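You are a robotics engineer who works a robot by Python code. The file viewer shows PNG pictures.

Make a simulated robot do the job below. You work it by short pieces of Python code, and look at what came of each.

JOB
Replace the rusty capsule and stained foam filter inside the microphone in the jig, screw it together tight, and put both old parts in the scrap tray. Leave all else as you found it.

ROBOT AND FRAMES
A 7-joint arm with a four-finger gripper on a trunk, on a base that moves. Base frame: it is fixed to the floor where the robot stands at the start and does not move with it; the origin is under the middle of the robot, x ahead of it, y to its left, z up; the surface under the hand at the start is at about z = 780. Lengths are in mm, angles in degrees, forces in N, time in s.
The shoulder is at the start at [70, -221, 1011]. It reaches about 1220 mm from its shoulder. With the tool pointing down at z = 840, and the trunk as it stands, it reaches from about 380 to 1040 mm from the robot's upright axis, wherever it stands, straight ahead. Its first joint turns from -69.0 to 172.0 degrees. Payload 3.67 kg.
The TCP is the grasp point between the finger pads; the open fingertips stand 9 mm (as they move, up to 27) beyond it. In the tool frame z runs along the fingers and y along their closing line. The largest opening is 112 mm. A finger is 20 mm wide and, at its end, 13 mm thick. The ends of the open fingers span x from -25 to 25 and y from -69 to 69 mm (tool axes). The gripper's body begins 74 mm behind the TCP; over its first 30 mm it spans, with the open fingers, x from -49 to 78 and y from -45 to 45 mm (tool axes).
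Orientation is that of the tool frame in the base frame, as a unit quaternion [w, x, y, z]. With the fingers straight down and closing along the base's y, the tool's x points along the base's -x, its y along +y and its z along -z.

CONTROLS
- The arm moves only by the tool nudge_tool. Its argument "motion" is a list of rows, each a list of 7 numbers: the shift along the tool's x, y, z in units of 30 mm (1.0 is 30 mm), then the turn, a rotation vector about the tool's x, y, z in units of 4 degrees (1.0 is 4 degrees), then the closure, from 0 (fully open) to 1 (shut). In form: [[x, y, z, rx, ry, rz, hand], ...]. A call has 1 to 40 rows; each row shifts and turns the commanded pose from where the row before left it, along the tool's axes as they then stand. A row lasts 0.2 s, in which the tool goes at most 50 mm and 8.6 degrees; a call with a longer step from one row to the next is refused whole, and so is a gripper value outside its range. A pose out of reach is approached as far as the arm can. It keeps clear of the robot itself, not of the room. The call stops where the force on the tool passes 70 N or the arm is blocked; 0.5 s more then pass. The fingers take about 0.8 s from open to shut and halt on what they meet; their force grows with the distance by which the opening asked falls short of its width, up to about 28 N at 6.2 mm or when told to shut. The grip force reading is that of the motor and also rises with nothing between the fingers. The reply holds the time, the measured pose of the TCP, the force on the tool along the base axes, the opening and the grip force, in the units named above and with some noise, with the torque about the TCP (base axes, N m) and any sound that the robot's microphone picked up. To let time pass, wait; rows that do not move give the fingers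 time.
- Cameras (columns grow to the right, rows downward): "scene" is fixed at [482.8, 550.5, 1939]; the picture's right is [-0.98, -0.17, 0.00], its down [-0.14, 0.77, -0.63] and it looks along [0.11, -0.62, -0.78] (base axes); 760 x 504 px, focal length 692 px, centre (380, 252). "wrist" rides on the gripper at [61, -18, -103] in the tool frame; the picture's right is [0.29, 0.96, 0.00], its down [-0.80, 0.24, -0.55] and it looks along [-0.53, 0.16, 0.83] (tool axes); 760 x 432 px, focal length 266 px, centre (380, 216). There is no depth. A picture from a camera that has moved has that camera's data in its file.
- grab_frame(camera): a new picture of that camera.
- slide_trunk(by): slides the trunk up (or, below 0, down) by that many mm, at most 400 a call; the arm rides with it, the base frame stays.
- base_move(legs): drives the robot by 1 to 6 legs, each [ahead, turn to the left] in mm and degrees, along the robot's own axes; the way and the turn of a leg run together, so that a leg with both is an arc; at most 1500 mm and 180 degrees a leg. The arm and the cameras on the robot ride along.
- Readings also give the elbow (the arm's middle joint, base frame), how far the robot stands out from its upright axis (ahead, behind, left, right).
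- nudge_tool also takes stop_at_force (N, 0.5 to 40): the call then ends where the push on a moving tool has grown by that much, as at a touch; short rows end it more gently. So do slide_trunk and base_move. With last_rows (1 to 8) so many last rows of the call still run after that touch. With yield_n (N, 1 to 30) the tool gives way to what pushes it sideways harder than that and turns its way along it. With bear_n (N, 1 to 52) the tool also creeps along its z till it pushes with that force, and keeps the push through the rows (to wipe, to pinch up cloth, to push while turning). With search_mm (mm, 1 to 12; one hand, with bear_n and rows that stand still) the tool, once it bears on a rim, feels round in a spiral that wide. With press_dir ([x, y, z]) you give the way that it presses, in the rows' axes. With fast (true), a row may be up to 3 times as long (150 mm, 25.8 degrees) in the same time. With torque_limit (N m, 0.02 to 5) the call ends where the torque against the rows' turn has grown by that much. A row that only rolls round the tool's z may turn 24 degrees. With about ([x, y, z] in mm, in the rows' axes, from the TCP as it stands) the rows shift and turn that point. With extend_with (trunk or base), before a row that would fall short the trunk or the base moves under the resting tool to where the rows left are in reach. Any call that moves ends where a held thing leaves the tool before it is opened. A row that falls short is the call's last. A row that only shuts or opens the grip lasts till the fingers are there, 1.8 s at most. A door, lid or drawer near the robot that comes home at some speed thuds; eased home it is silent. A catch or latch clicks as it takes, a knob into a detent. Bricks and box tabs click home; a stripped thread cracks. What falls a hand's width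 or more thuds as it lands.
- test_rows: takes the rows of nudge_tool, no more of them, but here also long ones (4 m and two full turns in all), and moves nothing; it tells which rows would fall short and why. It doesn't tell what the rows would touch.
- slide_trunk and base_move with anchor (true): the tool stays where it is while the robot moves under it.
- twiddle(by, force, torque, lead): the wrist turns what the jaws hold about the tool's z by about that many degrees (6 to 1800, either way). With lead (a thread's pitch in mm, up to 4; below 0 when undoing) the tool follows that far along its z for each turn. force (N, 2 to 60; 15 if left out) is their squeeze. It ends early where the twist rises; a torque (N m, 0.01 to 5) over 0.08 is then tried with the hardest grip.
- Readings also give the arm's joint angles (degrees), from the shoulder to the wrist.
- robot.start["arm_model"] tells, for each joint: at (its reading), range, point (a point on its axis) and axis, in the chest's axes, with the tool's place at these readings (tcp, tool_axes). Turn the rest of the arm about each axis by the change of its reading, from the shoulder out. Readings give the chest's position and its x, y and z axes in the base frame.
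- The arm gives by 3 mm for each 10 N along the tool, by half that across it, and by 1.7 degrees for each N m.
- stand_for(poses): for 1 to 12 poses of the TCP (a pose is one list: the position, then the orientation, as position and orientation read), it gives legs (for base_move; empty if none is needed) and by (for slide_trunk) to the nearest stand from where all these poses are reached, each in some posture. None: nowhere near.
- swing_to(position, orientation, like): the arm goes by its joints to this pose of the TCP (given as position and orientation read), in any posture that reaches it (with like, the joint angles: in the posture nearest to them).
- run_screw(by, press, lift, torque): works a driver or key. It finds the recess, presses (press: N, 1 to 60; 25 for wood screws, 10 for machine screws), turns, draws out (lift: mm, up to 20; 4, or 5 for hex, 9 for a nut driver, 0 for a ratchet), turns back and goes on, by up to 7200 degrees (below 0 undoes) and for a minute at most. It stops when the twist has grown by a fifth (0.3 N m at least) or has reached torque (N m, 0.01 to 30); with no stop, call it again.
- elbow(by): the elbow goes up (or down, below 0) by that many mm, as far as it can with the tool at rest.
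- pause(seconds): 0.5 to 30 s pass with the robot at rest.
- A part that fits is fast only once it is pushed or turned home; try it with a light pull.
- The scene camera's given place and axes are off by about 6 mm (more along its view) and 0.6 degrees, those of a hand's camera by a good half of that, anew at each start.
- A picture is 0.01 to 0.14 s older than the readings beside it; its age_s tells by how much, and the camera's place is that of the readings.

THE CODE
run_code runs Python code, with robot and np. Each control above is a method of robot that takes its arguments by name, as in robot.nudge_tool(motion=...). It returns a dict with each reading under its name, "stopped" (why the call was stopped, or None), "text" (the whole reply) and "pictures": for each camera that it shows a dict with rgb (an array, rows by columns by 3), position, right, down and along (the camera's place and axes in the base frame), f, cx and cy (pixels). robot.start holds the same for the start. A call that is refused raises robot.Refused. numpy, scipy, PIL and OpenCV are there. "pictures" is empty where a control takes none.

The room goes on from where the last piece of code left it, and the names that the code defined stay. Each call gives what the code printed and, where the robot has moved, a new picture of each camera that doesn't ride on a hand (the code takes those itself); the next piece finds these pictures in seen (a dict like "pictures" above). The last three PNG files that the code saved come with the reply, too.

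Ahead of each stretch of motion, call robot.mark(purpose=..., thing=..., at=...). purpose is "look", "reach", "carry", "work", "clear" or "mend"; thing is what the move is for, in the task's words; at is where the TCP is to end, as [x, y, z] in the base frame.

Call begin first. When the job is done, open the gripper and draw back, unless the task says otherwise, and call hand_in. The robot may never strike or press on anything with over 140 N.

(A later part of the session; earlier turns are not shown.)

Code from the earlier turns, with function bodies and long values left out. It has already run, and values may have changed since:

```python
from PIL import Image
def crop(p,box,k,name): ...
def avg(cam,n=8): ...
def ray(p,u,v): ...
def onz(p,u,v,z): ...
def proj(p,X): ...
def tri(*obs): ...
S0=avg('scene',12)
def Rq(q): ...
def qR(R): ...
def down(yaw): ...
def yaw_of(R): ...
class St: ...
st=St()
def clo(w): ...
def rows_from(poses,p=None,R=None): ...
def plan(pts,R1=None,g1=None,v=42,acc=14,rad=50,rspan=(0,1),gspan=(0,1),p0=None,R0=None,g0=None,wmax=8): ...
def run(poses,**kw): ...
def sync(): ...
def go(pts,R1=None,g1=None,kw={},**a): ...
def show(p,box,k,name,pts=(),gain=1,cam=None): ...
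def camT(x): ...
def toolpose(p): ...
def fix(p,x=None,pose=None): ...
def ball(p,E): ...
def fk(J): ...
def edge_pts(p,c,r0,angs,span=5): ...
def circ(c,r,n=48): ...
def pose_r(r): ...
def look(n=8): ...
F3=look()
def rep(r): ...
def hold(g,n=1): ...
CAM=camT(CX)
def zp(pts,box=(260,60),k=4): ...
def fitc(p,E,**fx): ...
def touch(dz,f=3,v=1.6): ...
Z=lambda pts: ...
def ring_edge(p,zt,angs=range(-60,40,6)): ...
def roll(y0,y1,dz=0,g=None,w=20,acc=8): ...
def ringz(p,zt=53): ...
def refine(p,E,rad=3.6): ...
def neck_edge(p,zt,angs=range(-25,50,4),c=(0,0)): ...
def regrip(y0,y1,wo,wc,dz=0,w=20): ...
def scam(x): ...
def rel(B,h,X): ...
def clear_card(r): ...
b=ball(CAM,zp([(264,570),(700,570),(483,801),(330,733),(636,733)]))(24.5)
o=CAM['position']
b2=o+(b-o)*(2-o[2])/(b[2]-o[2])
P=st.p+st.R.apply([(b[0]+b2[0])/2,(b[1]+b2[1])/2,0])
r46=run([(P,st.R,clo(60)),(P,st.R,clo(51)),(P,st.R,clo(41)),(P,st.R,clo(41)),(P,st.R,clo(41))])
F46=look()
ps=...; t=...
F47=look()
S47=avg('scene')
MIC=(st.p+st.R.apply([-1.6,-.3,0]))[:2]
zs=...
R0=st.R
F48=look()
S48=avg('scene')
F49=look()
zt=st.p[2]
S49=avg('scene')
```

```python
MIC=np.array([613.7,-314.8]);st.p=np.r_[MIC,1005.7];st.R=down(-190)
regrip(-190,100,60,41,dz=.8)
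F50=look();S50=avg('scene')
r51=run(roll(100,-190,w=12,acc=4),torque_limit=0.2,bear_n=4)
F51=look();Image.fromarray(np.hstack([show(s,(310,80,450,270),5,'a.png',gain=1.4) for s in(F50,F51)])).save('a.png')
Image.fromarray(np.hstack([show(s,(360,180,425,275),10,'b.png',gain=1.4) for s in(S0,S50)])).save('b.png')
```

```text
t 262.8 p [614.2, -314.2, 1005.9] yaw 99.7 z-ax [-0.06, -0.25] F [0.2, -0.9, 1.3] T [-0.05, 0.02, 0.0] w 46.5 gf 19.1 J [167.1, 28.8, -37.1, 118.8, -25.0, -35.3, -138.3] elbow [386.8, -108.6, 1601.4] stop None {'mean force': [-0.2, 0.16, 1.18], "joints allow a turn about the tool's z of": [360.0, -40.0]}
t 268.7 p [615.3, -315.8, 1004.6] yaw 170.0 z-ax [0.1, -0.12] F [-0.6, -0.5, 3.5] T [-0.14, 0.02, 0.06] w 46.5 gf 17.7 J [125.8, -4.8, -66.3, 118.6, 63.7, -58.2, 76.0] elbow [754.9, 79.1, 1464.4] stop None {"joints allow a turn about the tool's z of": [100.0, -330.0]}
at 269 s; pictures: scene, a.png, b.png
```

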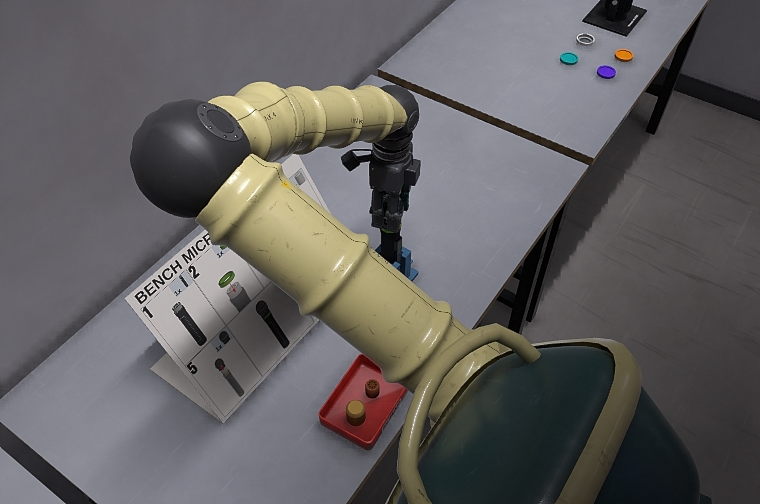

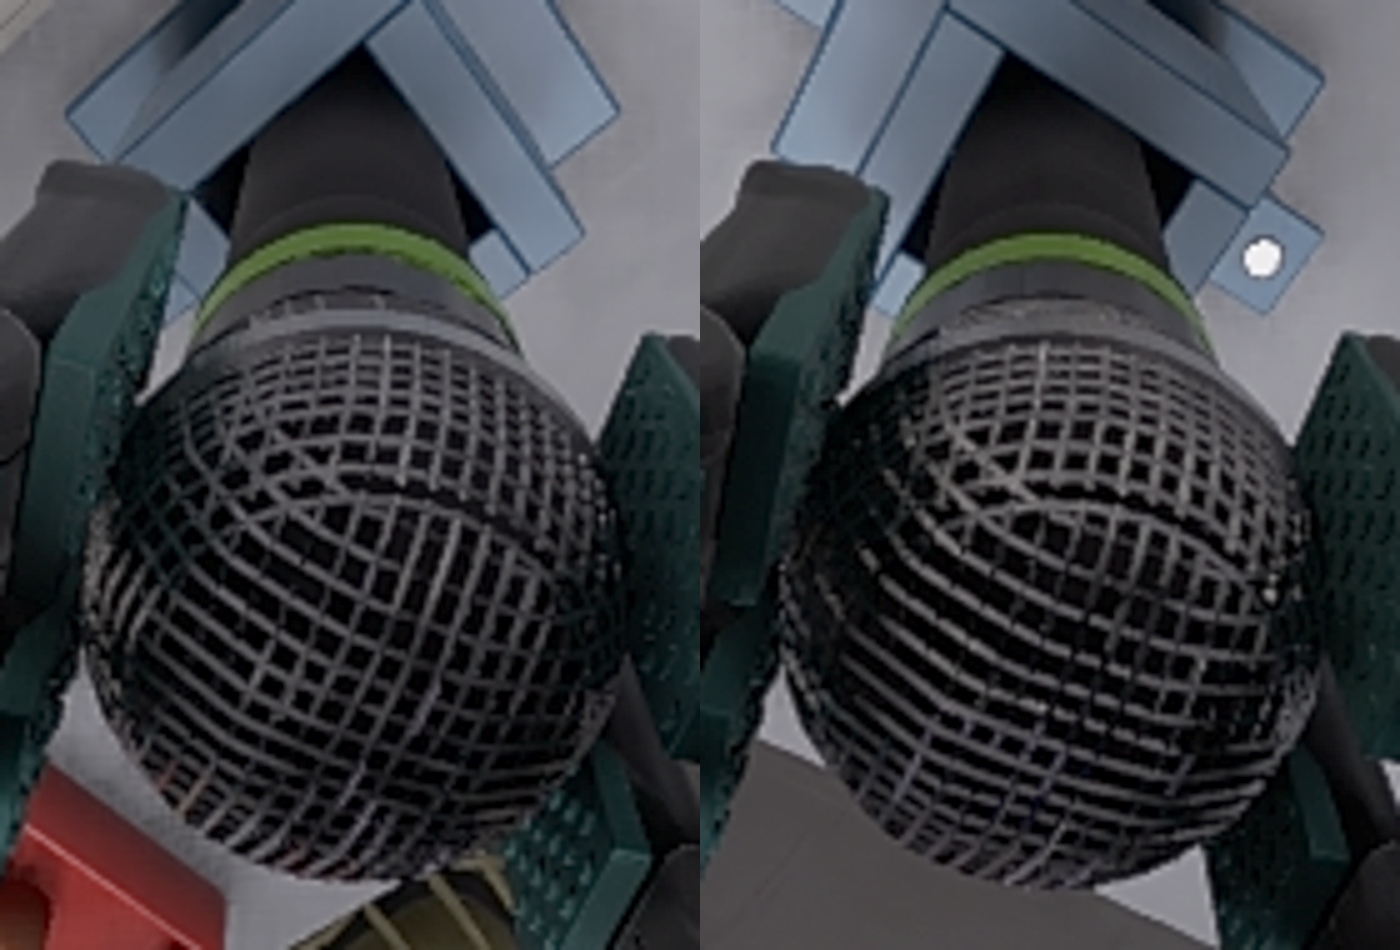

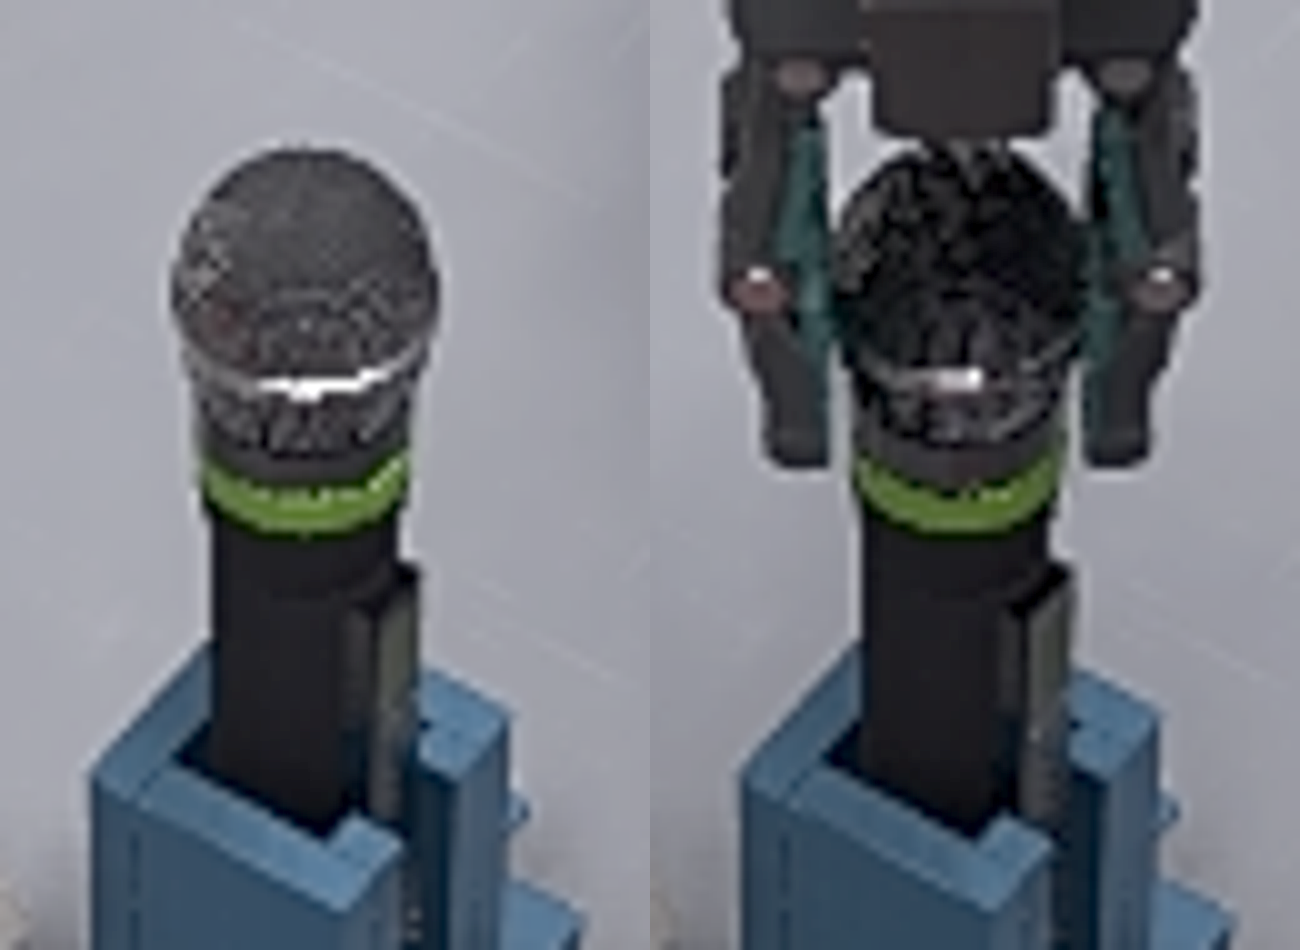

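```python
st.p=np.array([614.3,-314.9,1003.8]);st.R=down(-190);MIC=st.p[:2].copy()
regrip(-190,100,60,41,dz=1.2)
F52=look();S52=avg('scene')
r53=run(roll(100,-165,w=7,acc=4),torque_limit=0.2,bear_n=4);print(r53['text'])
F53=look();Image.fromarray(np.hstack([show(s,(310,80,450,270),5,'a.png',gain=1.4) for s in(F52,F53)])).save('a.png');S53=avg('scene')
Image.fromarray(np.hstack([show(s,(365,180,420,275),9,'b.png',gain=1.4) for s in(S0,S52,S53)])).save('b.png')
```

```text
t 273.8 p [612.4, -315.1, 1004.7] yaw 100.1 z-ax [-0.16, -0.01] F [-0.1, 0.9, 2.0] T [0.0, 0.01, -0.01] w 46.5 gf 18.4 J [166.9, 28.7, -37.2, 118.6, -24.1, -35.4, -139.5] elbow [386.0, -109.6, 1599.2] stop None {'mean force': [0.04, 0.09, 0.49], "joints allow a turn about the tool's z of": [360.0, -40.0]}
t 282.2 p [613.6, -314.6, 1004.1] yaw -165.1 z-ax [0.0, 0.0] F [0.1, -0.6, 3.5] T [-0.16, -0.03, 0.02] w 46.1 gf 18.5 J [128.8, -3.4, -63.9, 118.6, 60.8, -54.9, 53.1] elbow [740.1, 72.1, 1489.2] stop None {"joints allow a turn about the tool's z of": [130.0, -300.0]}
t: 282.2
position: [613.6, -314.6, 1004.1]
orientation: [0.0, 0.992, 0.13, 0.0]
ft_force: [0.1, -0.6, 3.5]
ft_torque: [-0.16, -0.03, 0.02]
width: 46.1
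grasp_force: 18.5
joint angles: [128.8, -3.4, -63.9, 118.6, 60.8, -54.9, 53.1]
elbow: [740.1, 72.1, 1489.2]
joints allow a turn about the tool's z of: [130.0, -300.0]
trunk travel left (down, up): [-620.0, 220.0]
robot x, y, heading: [329.0, 418.2, -15.6]
stands out: [575.0, 280.0, 300.0, 686.0]
chest position: [326.6, 416.5, 1171.4]
chest axes: [[0.9638, -0.2668, -0.0002], [0.2668, 0.9638, 0.0003], [0.0001, -0.0003, 1.0]]
at 282 s; pictures: scene, a.png, b.png
```

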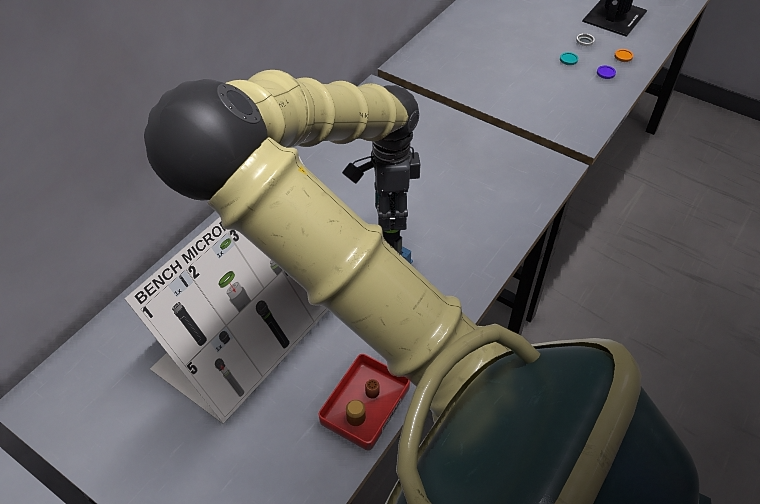

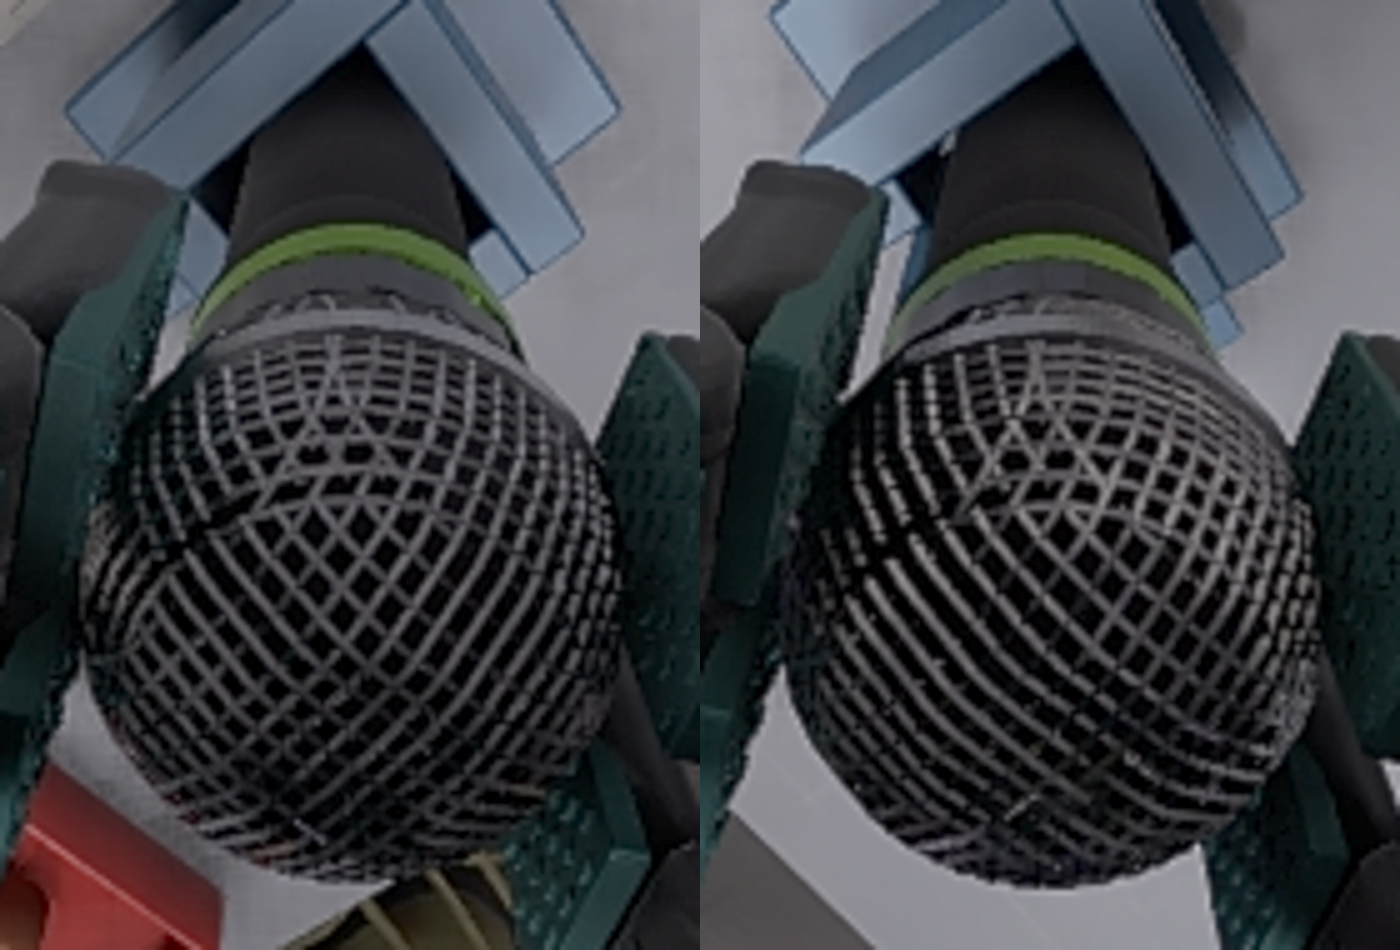

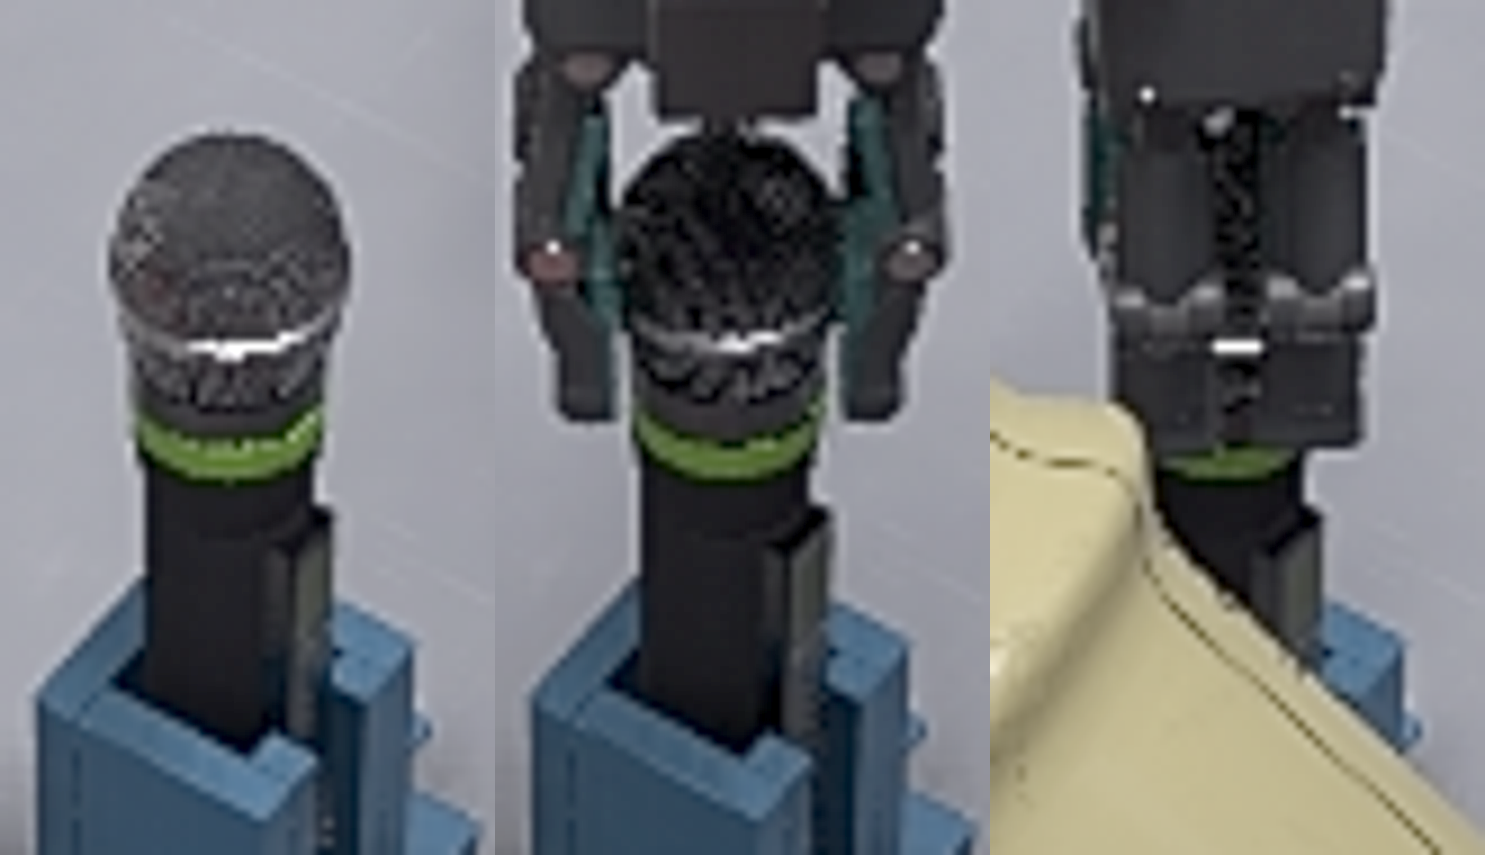

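```python
st.p=np.r_[MIC,1003.2];st.R=down(-165)
ps=roll(-165,-255,w=6,acc=3);t=robot.test_rows(motion=rows_from(ps))['text'];print(t)
if 'every row' in t:
    r54=run(ps,torque_limit=0.2,bear_n=4);print(clear_card(r54))
F54=look();show(F54,(310,80,450,270),5,'a.png',gain=1.4);
```

```text
every row is in reach
t 286.0 p [613.6, -314.2, 1003.8] yaw 105.1 z-ax [0.11, -0.23] F [0.7, -0.8, 3.1] T [-0.03, 0.0, 0.01] w 46.1 gf 17.9 J [119.2, -7.3, -71.8, 118.7, 69.5, -65.0, 137.3] elbow [788.7, 91.1, 1414.4] stop None {"joints allow a turn about the tool's z of": [40.0, -360.0]}
278.89080035267284
at 286 s; pictures: scene, a.png
```

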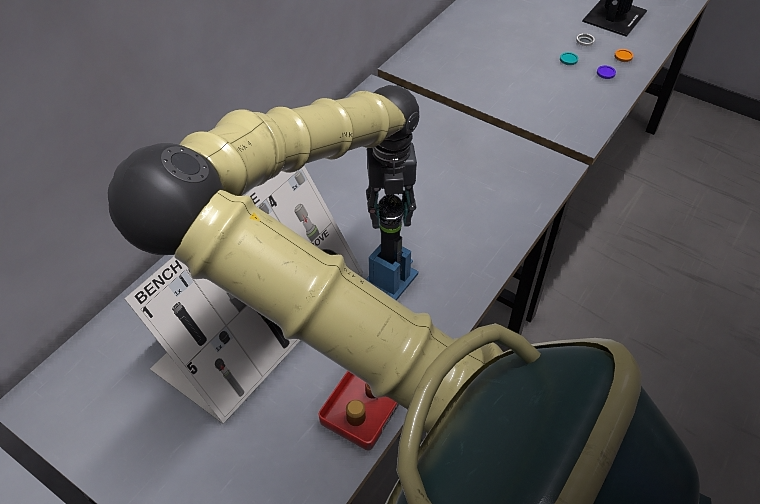

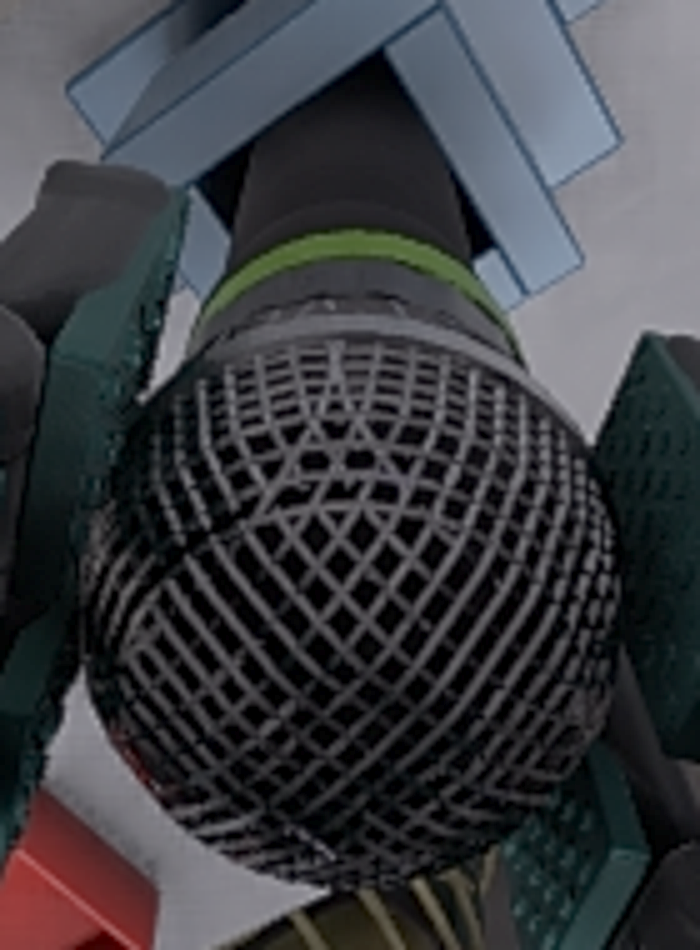

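```python
st.p=np.r_[MIC,1003.0];st.R=down(-255)
regrip(-255,-10,60,39.5,dz=1.5)
F55=look()
r56=run(roll(-10,-235,w=6,acc=3),torque_limit=0.25,bear_n=4);print(r56['text'])
F56=look();Image.fromarray(np.hstack([show(s,(310,80,450,270),5,'a.png',gain=1.4) for s in(F55,F56)])).save('a.png')
```

```text
t 290.9 p [613.9, -314.4, 1004.0] yaw -10.1 z-ax [-0.24, -0.09] F [0.4, -1.3, 1.3] T [-0.03, -0.05, -0.01] w 46.1 gf 27.2 J [157.0, 18.1, -42.7, 118.6, 5.3, -32.7, -55.6] elbow [490.5, -49.0, 1609.4] stop None {'mean force': [-0.02, -0.28, 0.56], "joints allow a turn about the tool's z of": [280.0, -150.0]}
t 299.1 p [613.4, -316.3, 1003.2] yaw 138.3 z-ax [0.11, -0.04] F [-0.2, 0.8, 1.1] T [0.08, 0.06, 0.0] w 46.1 gf 27.0 J [125.7, -4.7, -66.3, 118.6, 64.0, -58.1, 107.5] elbow [754.0, 81.7, 1466.8] stop stopped in row 38: the torque grew by the amount asked; the commanded pose is now the measured one {"joints allow a turn about the tool's z of": [70.0, -360.0]}
t: 299.1
position: [613.4, -316.3, 1003.2]
orientation: [0.0, 0.934, -0.356, 0.001]
ft_force: [-0.2, 0.8, 1.1]
ft_torque: [0.08, 0.06, 0.0]
width: 46.1
grasp_force: 27.0
joint angles: [125.7, -4.7, -66.3, 118.6, 64.0, -58.1, 107.5]
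elbow: [754.0, 81.7, 1466.8]
joints allow a turn about the tool's z of: [70.0, -360.0]
trunk travel left (down, up): [-621.0, 219.0]
robot x, y, heading: [329.0, 418.2, -15.6]
stands out: [587.0, 280.0, 300.0, 687.0]
chest position: [326.5, 416.5, 1171.8]
chest axes: [[0.9638, -0.2666, -0.0001], [0.2666, 0.9638, 0.0003], [0.0, -0.0004, 1.0]]
stopped in row 38: the torque grew by the amount asked; the commanded pose is now the measured one
at 299 s; pictures: scene, a.png
```

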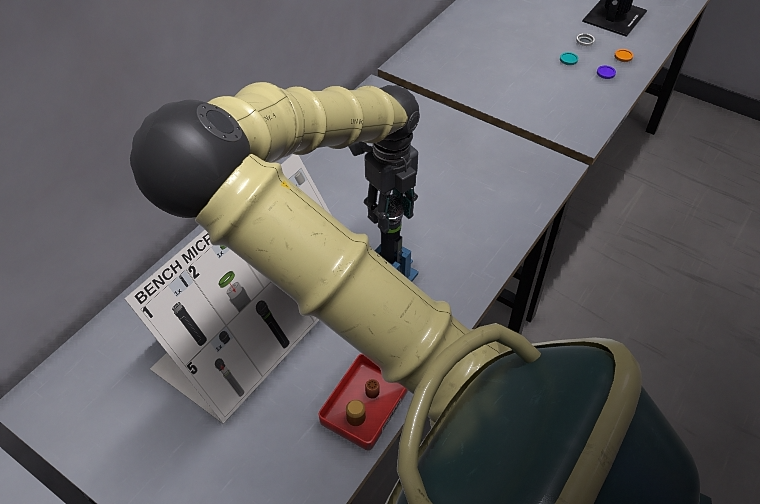

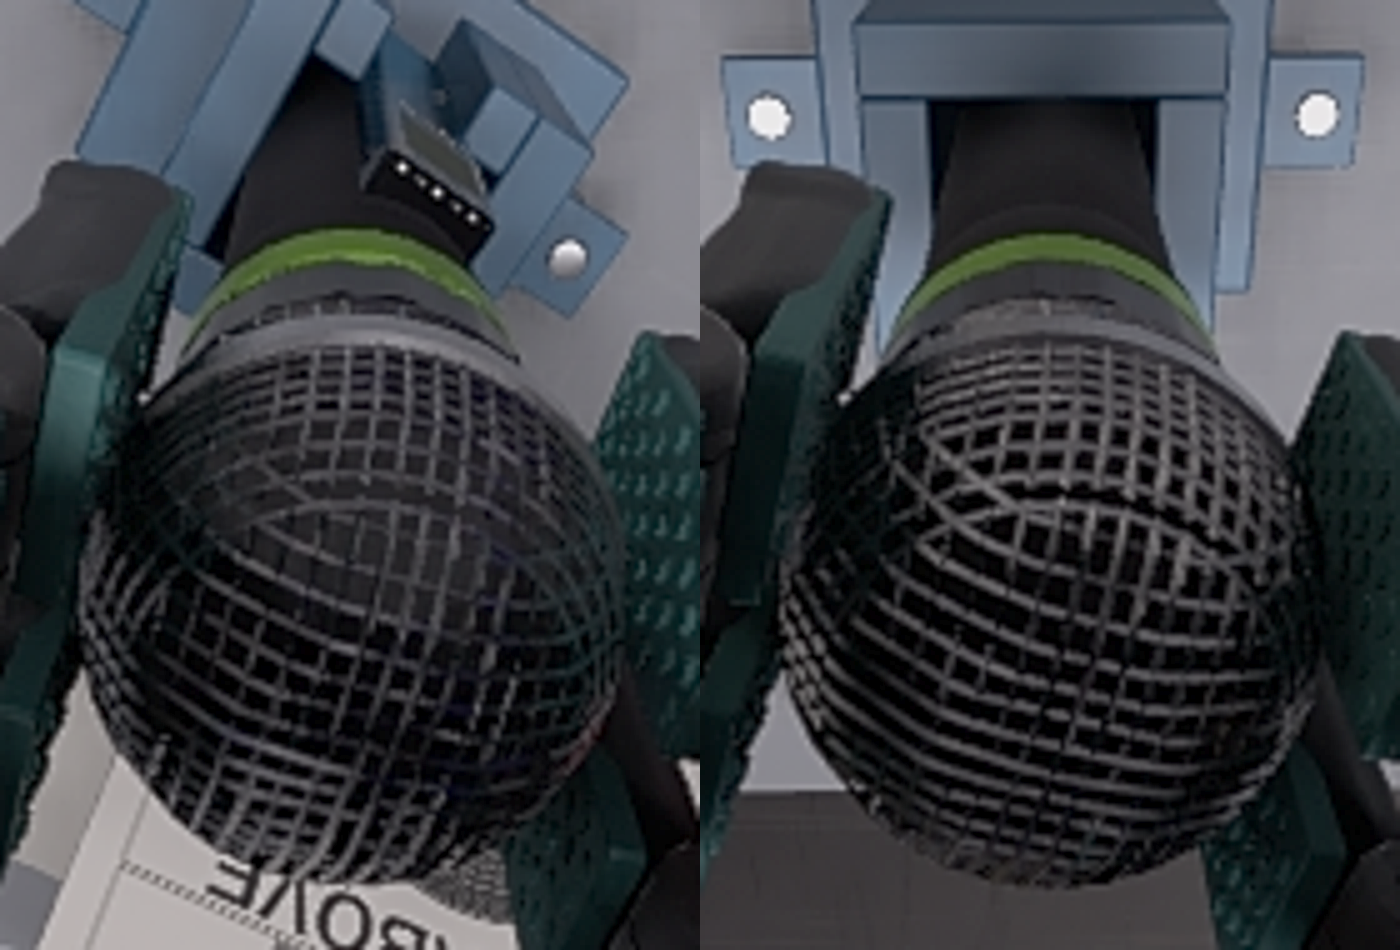

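```python
Y=yaw_of(st.R);st.R=down(Y)
r57=run([(st.p,down(Y-a),st.g) for a in np.arange(1,19,1.0)],torque_limit=0.55);print(r57['text'])
F57=look();Image.fromarray(np.hstack([show(s,(310,80,450,270),5,'a.png',gain=1.4) for s in(F56,F57)])).save('a.png')
```

```text
t 304.1 p [613.2, -316.4, 1003.2] yaw 121.2 z-ax [0.1, -0.06] F [0.4, -0.1, -0.3] T [0.06, 0.02, 0.5] w 46.1 gf 27.8 J [123.3, -5.7, -68.3, 118.7, 66.2, -60.6, 123.2] elbow [769.2, 81.2, 1445.4] stop None {"joints allow a turn about the tool's z of": [50.0, -360.0]}
t: 304.1
position: [613.2, -316.4, 1003.2]
orientation: [0.0, 0.871, -0.491, 0.001]
ft_force: [0.4, -0.1, -0.3]
ft_torque: [0.06, 0.02, 0.5]
width: 46.1
grasp_force: 27.8
joint angles: [123.3, -5.7, -68.3, 118.7, 66.2, -60.6, 123.2]
elbow: [769.2, 81.2, 1445.4]
joints allow a turn about the tool's z of: [50.0, -360.0]
trunk travel left (down, up): [-621.0, 219.0]
robot x, y, heading: [329.0, 418.2, -15.6]
stands out: [599.0, 280.0, 300.0, 687.0]
chest position: [326.6, 416.3, 1172.0]
chest axes: [[0.9638, -0.2666, -0.0003], [0.2666, 0.9638, 0.0005], [0.0001, -0.0005, 1.0]]
at 304 s; pictures: scene, a.png
```

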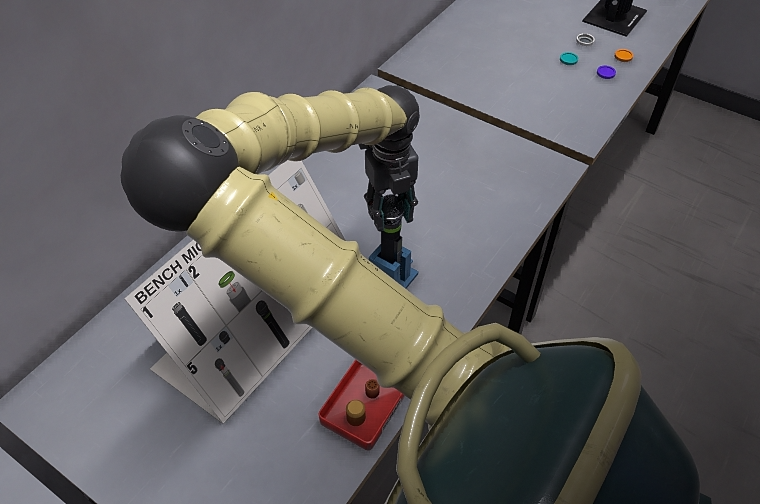

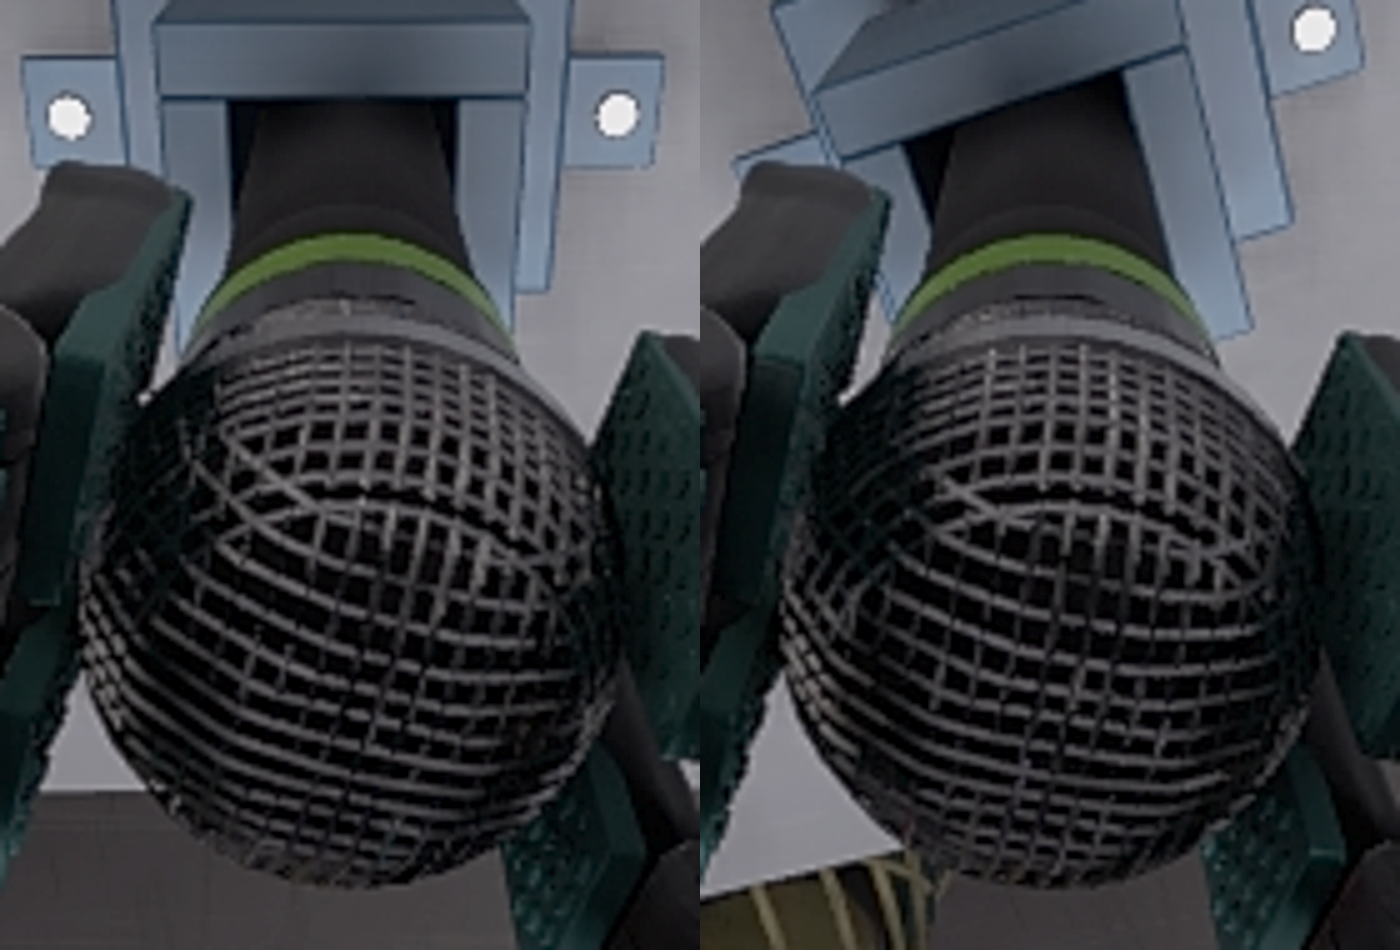

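```python
P=st.p.copy();END=[P[0]-45,P[1]-30,1150]
ps=hold(clo(80),3)+plan([[P[0],P[1],1090],END],g0=clo(80),g1=0,gspan=(0,.4),rad=40,v=26,acc=7)
t=robot.test_rows(motion=rows_from(ps))['text'];print(t)
if 'every row' in t:
    robot.mark(purpose='clear',thing='microphone',at=END)
    r58=run(ps)
F58=look();crop(F58,(0,0,760,432),2,'a.png');S58=avg('scene',12)
Image.fromarray(np.hstack([show(s,(355,180,425,300),9,'b.png',gain=1.4) for s in(S0,S58)])).save('b.png')
```

```text
every row is in reach
t 307.4 p [569.4, -344.5, 1150.6] yaw 120.1 z-ax [0.2, -0.11] F [-0.4, -0.3, 0.0] T [0.0, 0.01, 0.01] w 111.5 gf 0.1 J [130.9, -5.4, -79.7, 113.4, 53.2, -70.8, 126.6] elbow [719.9, 88.7, 1507.9] stop None {"joints allow a turn about the tool's z of": [60.0, -340.0]}
at 307 s; pictures: scene, a.png, b.png
```

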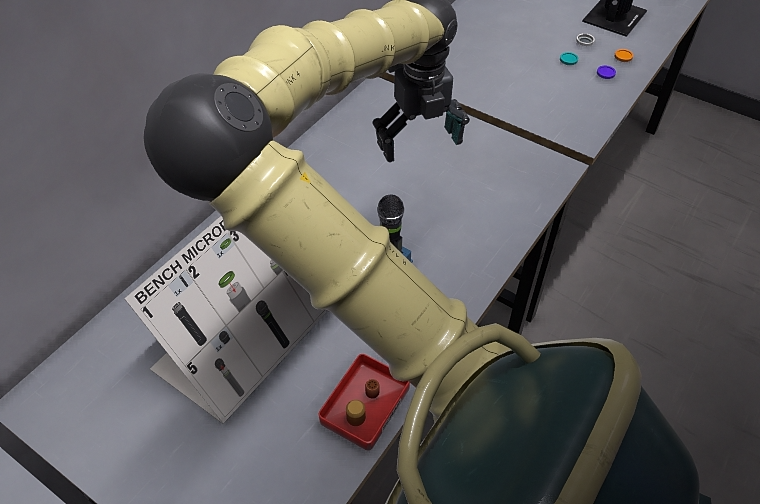

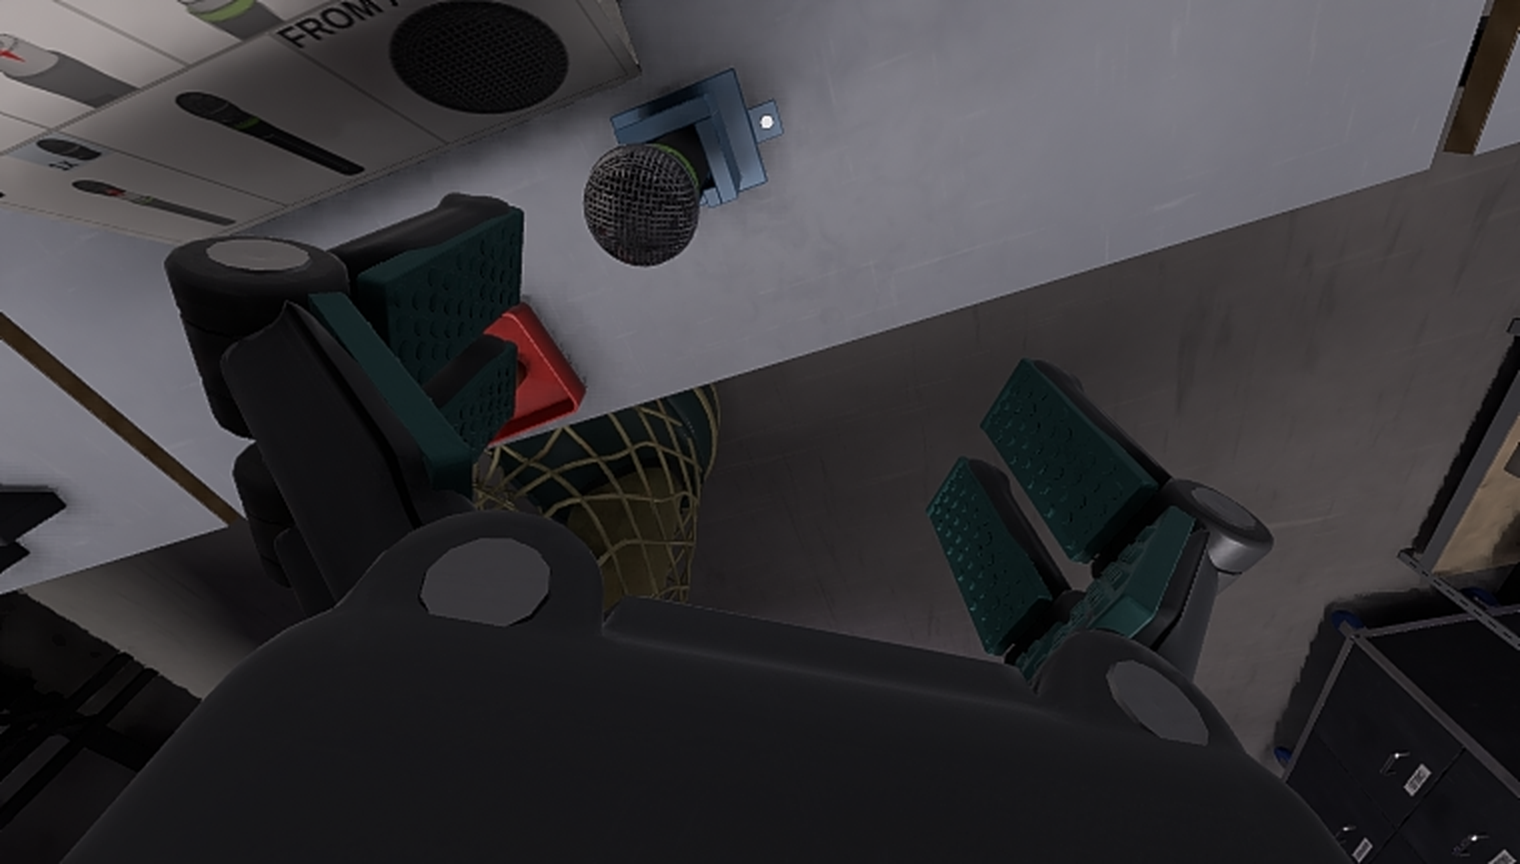

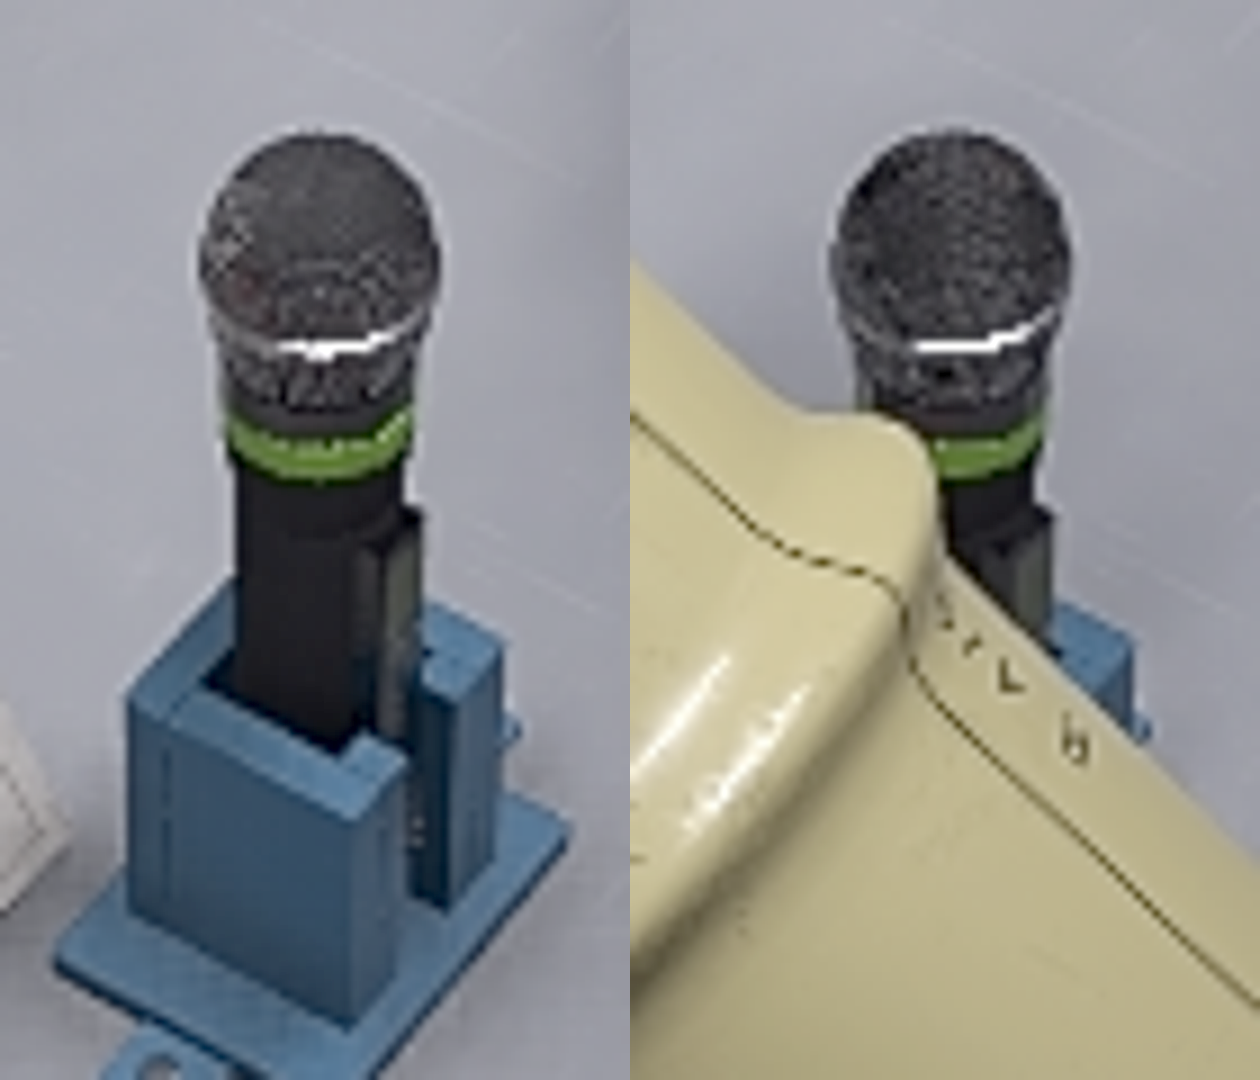

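Request:
hand_in()

```text
Handed in.
```

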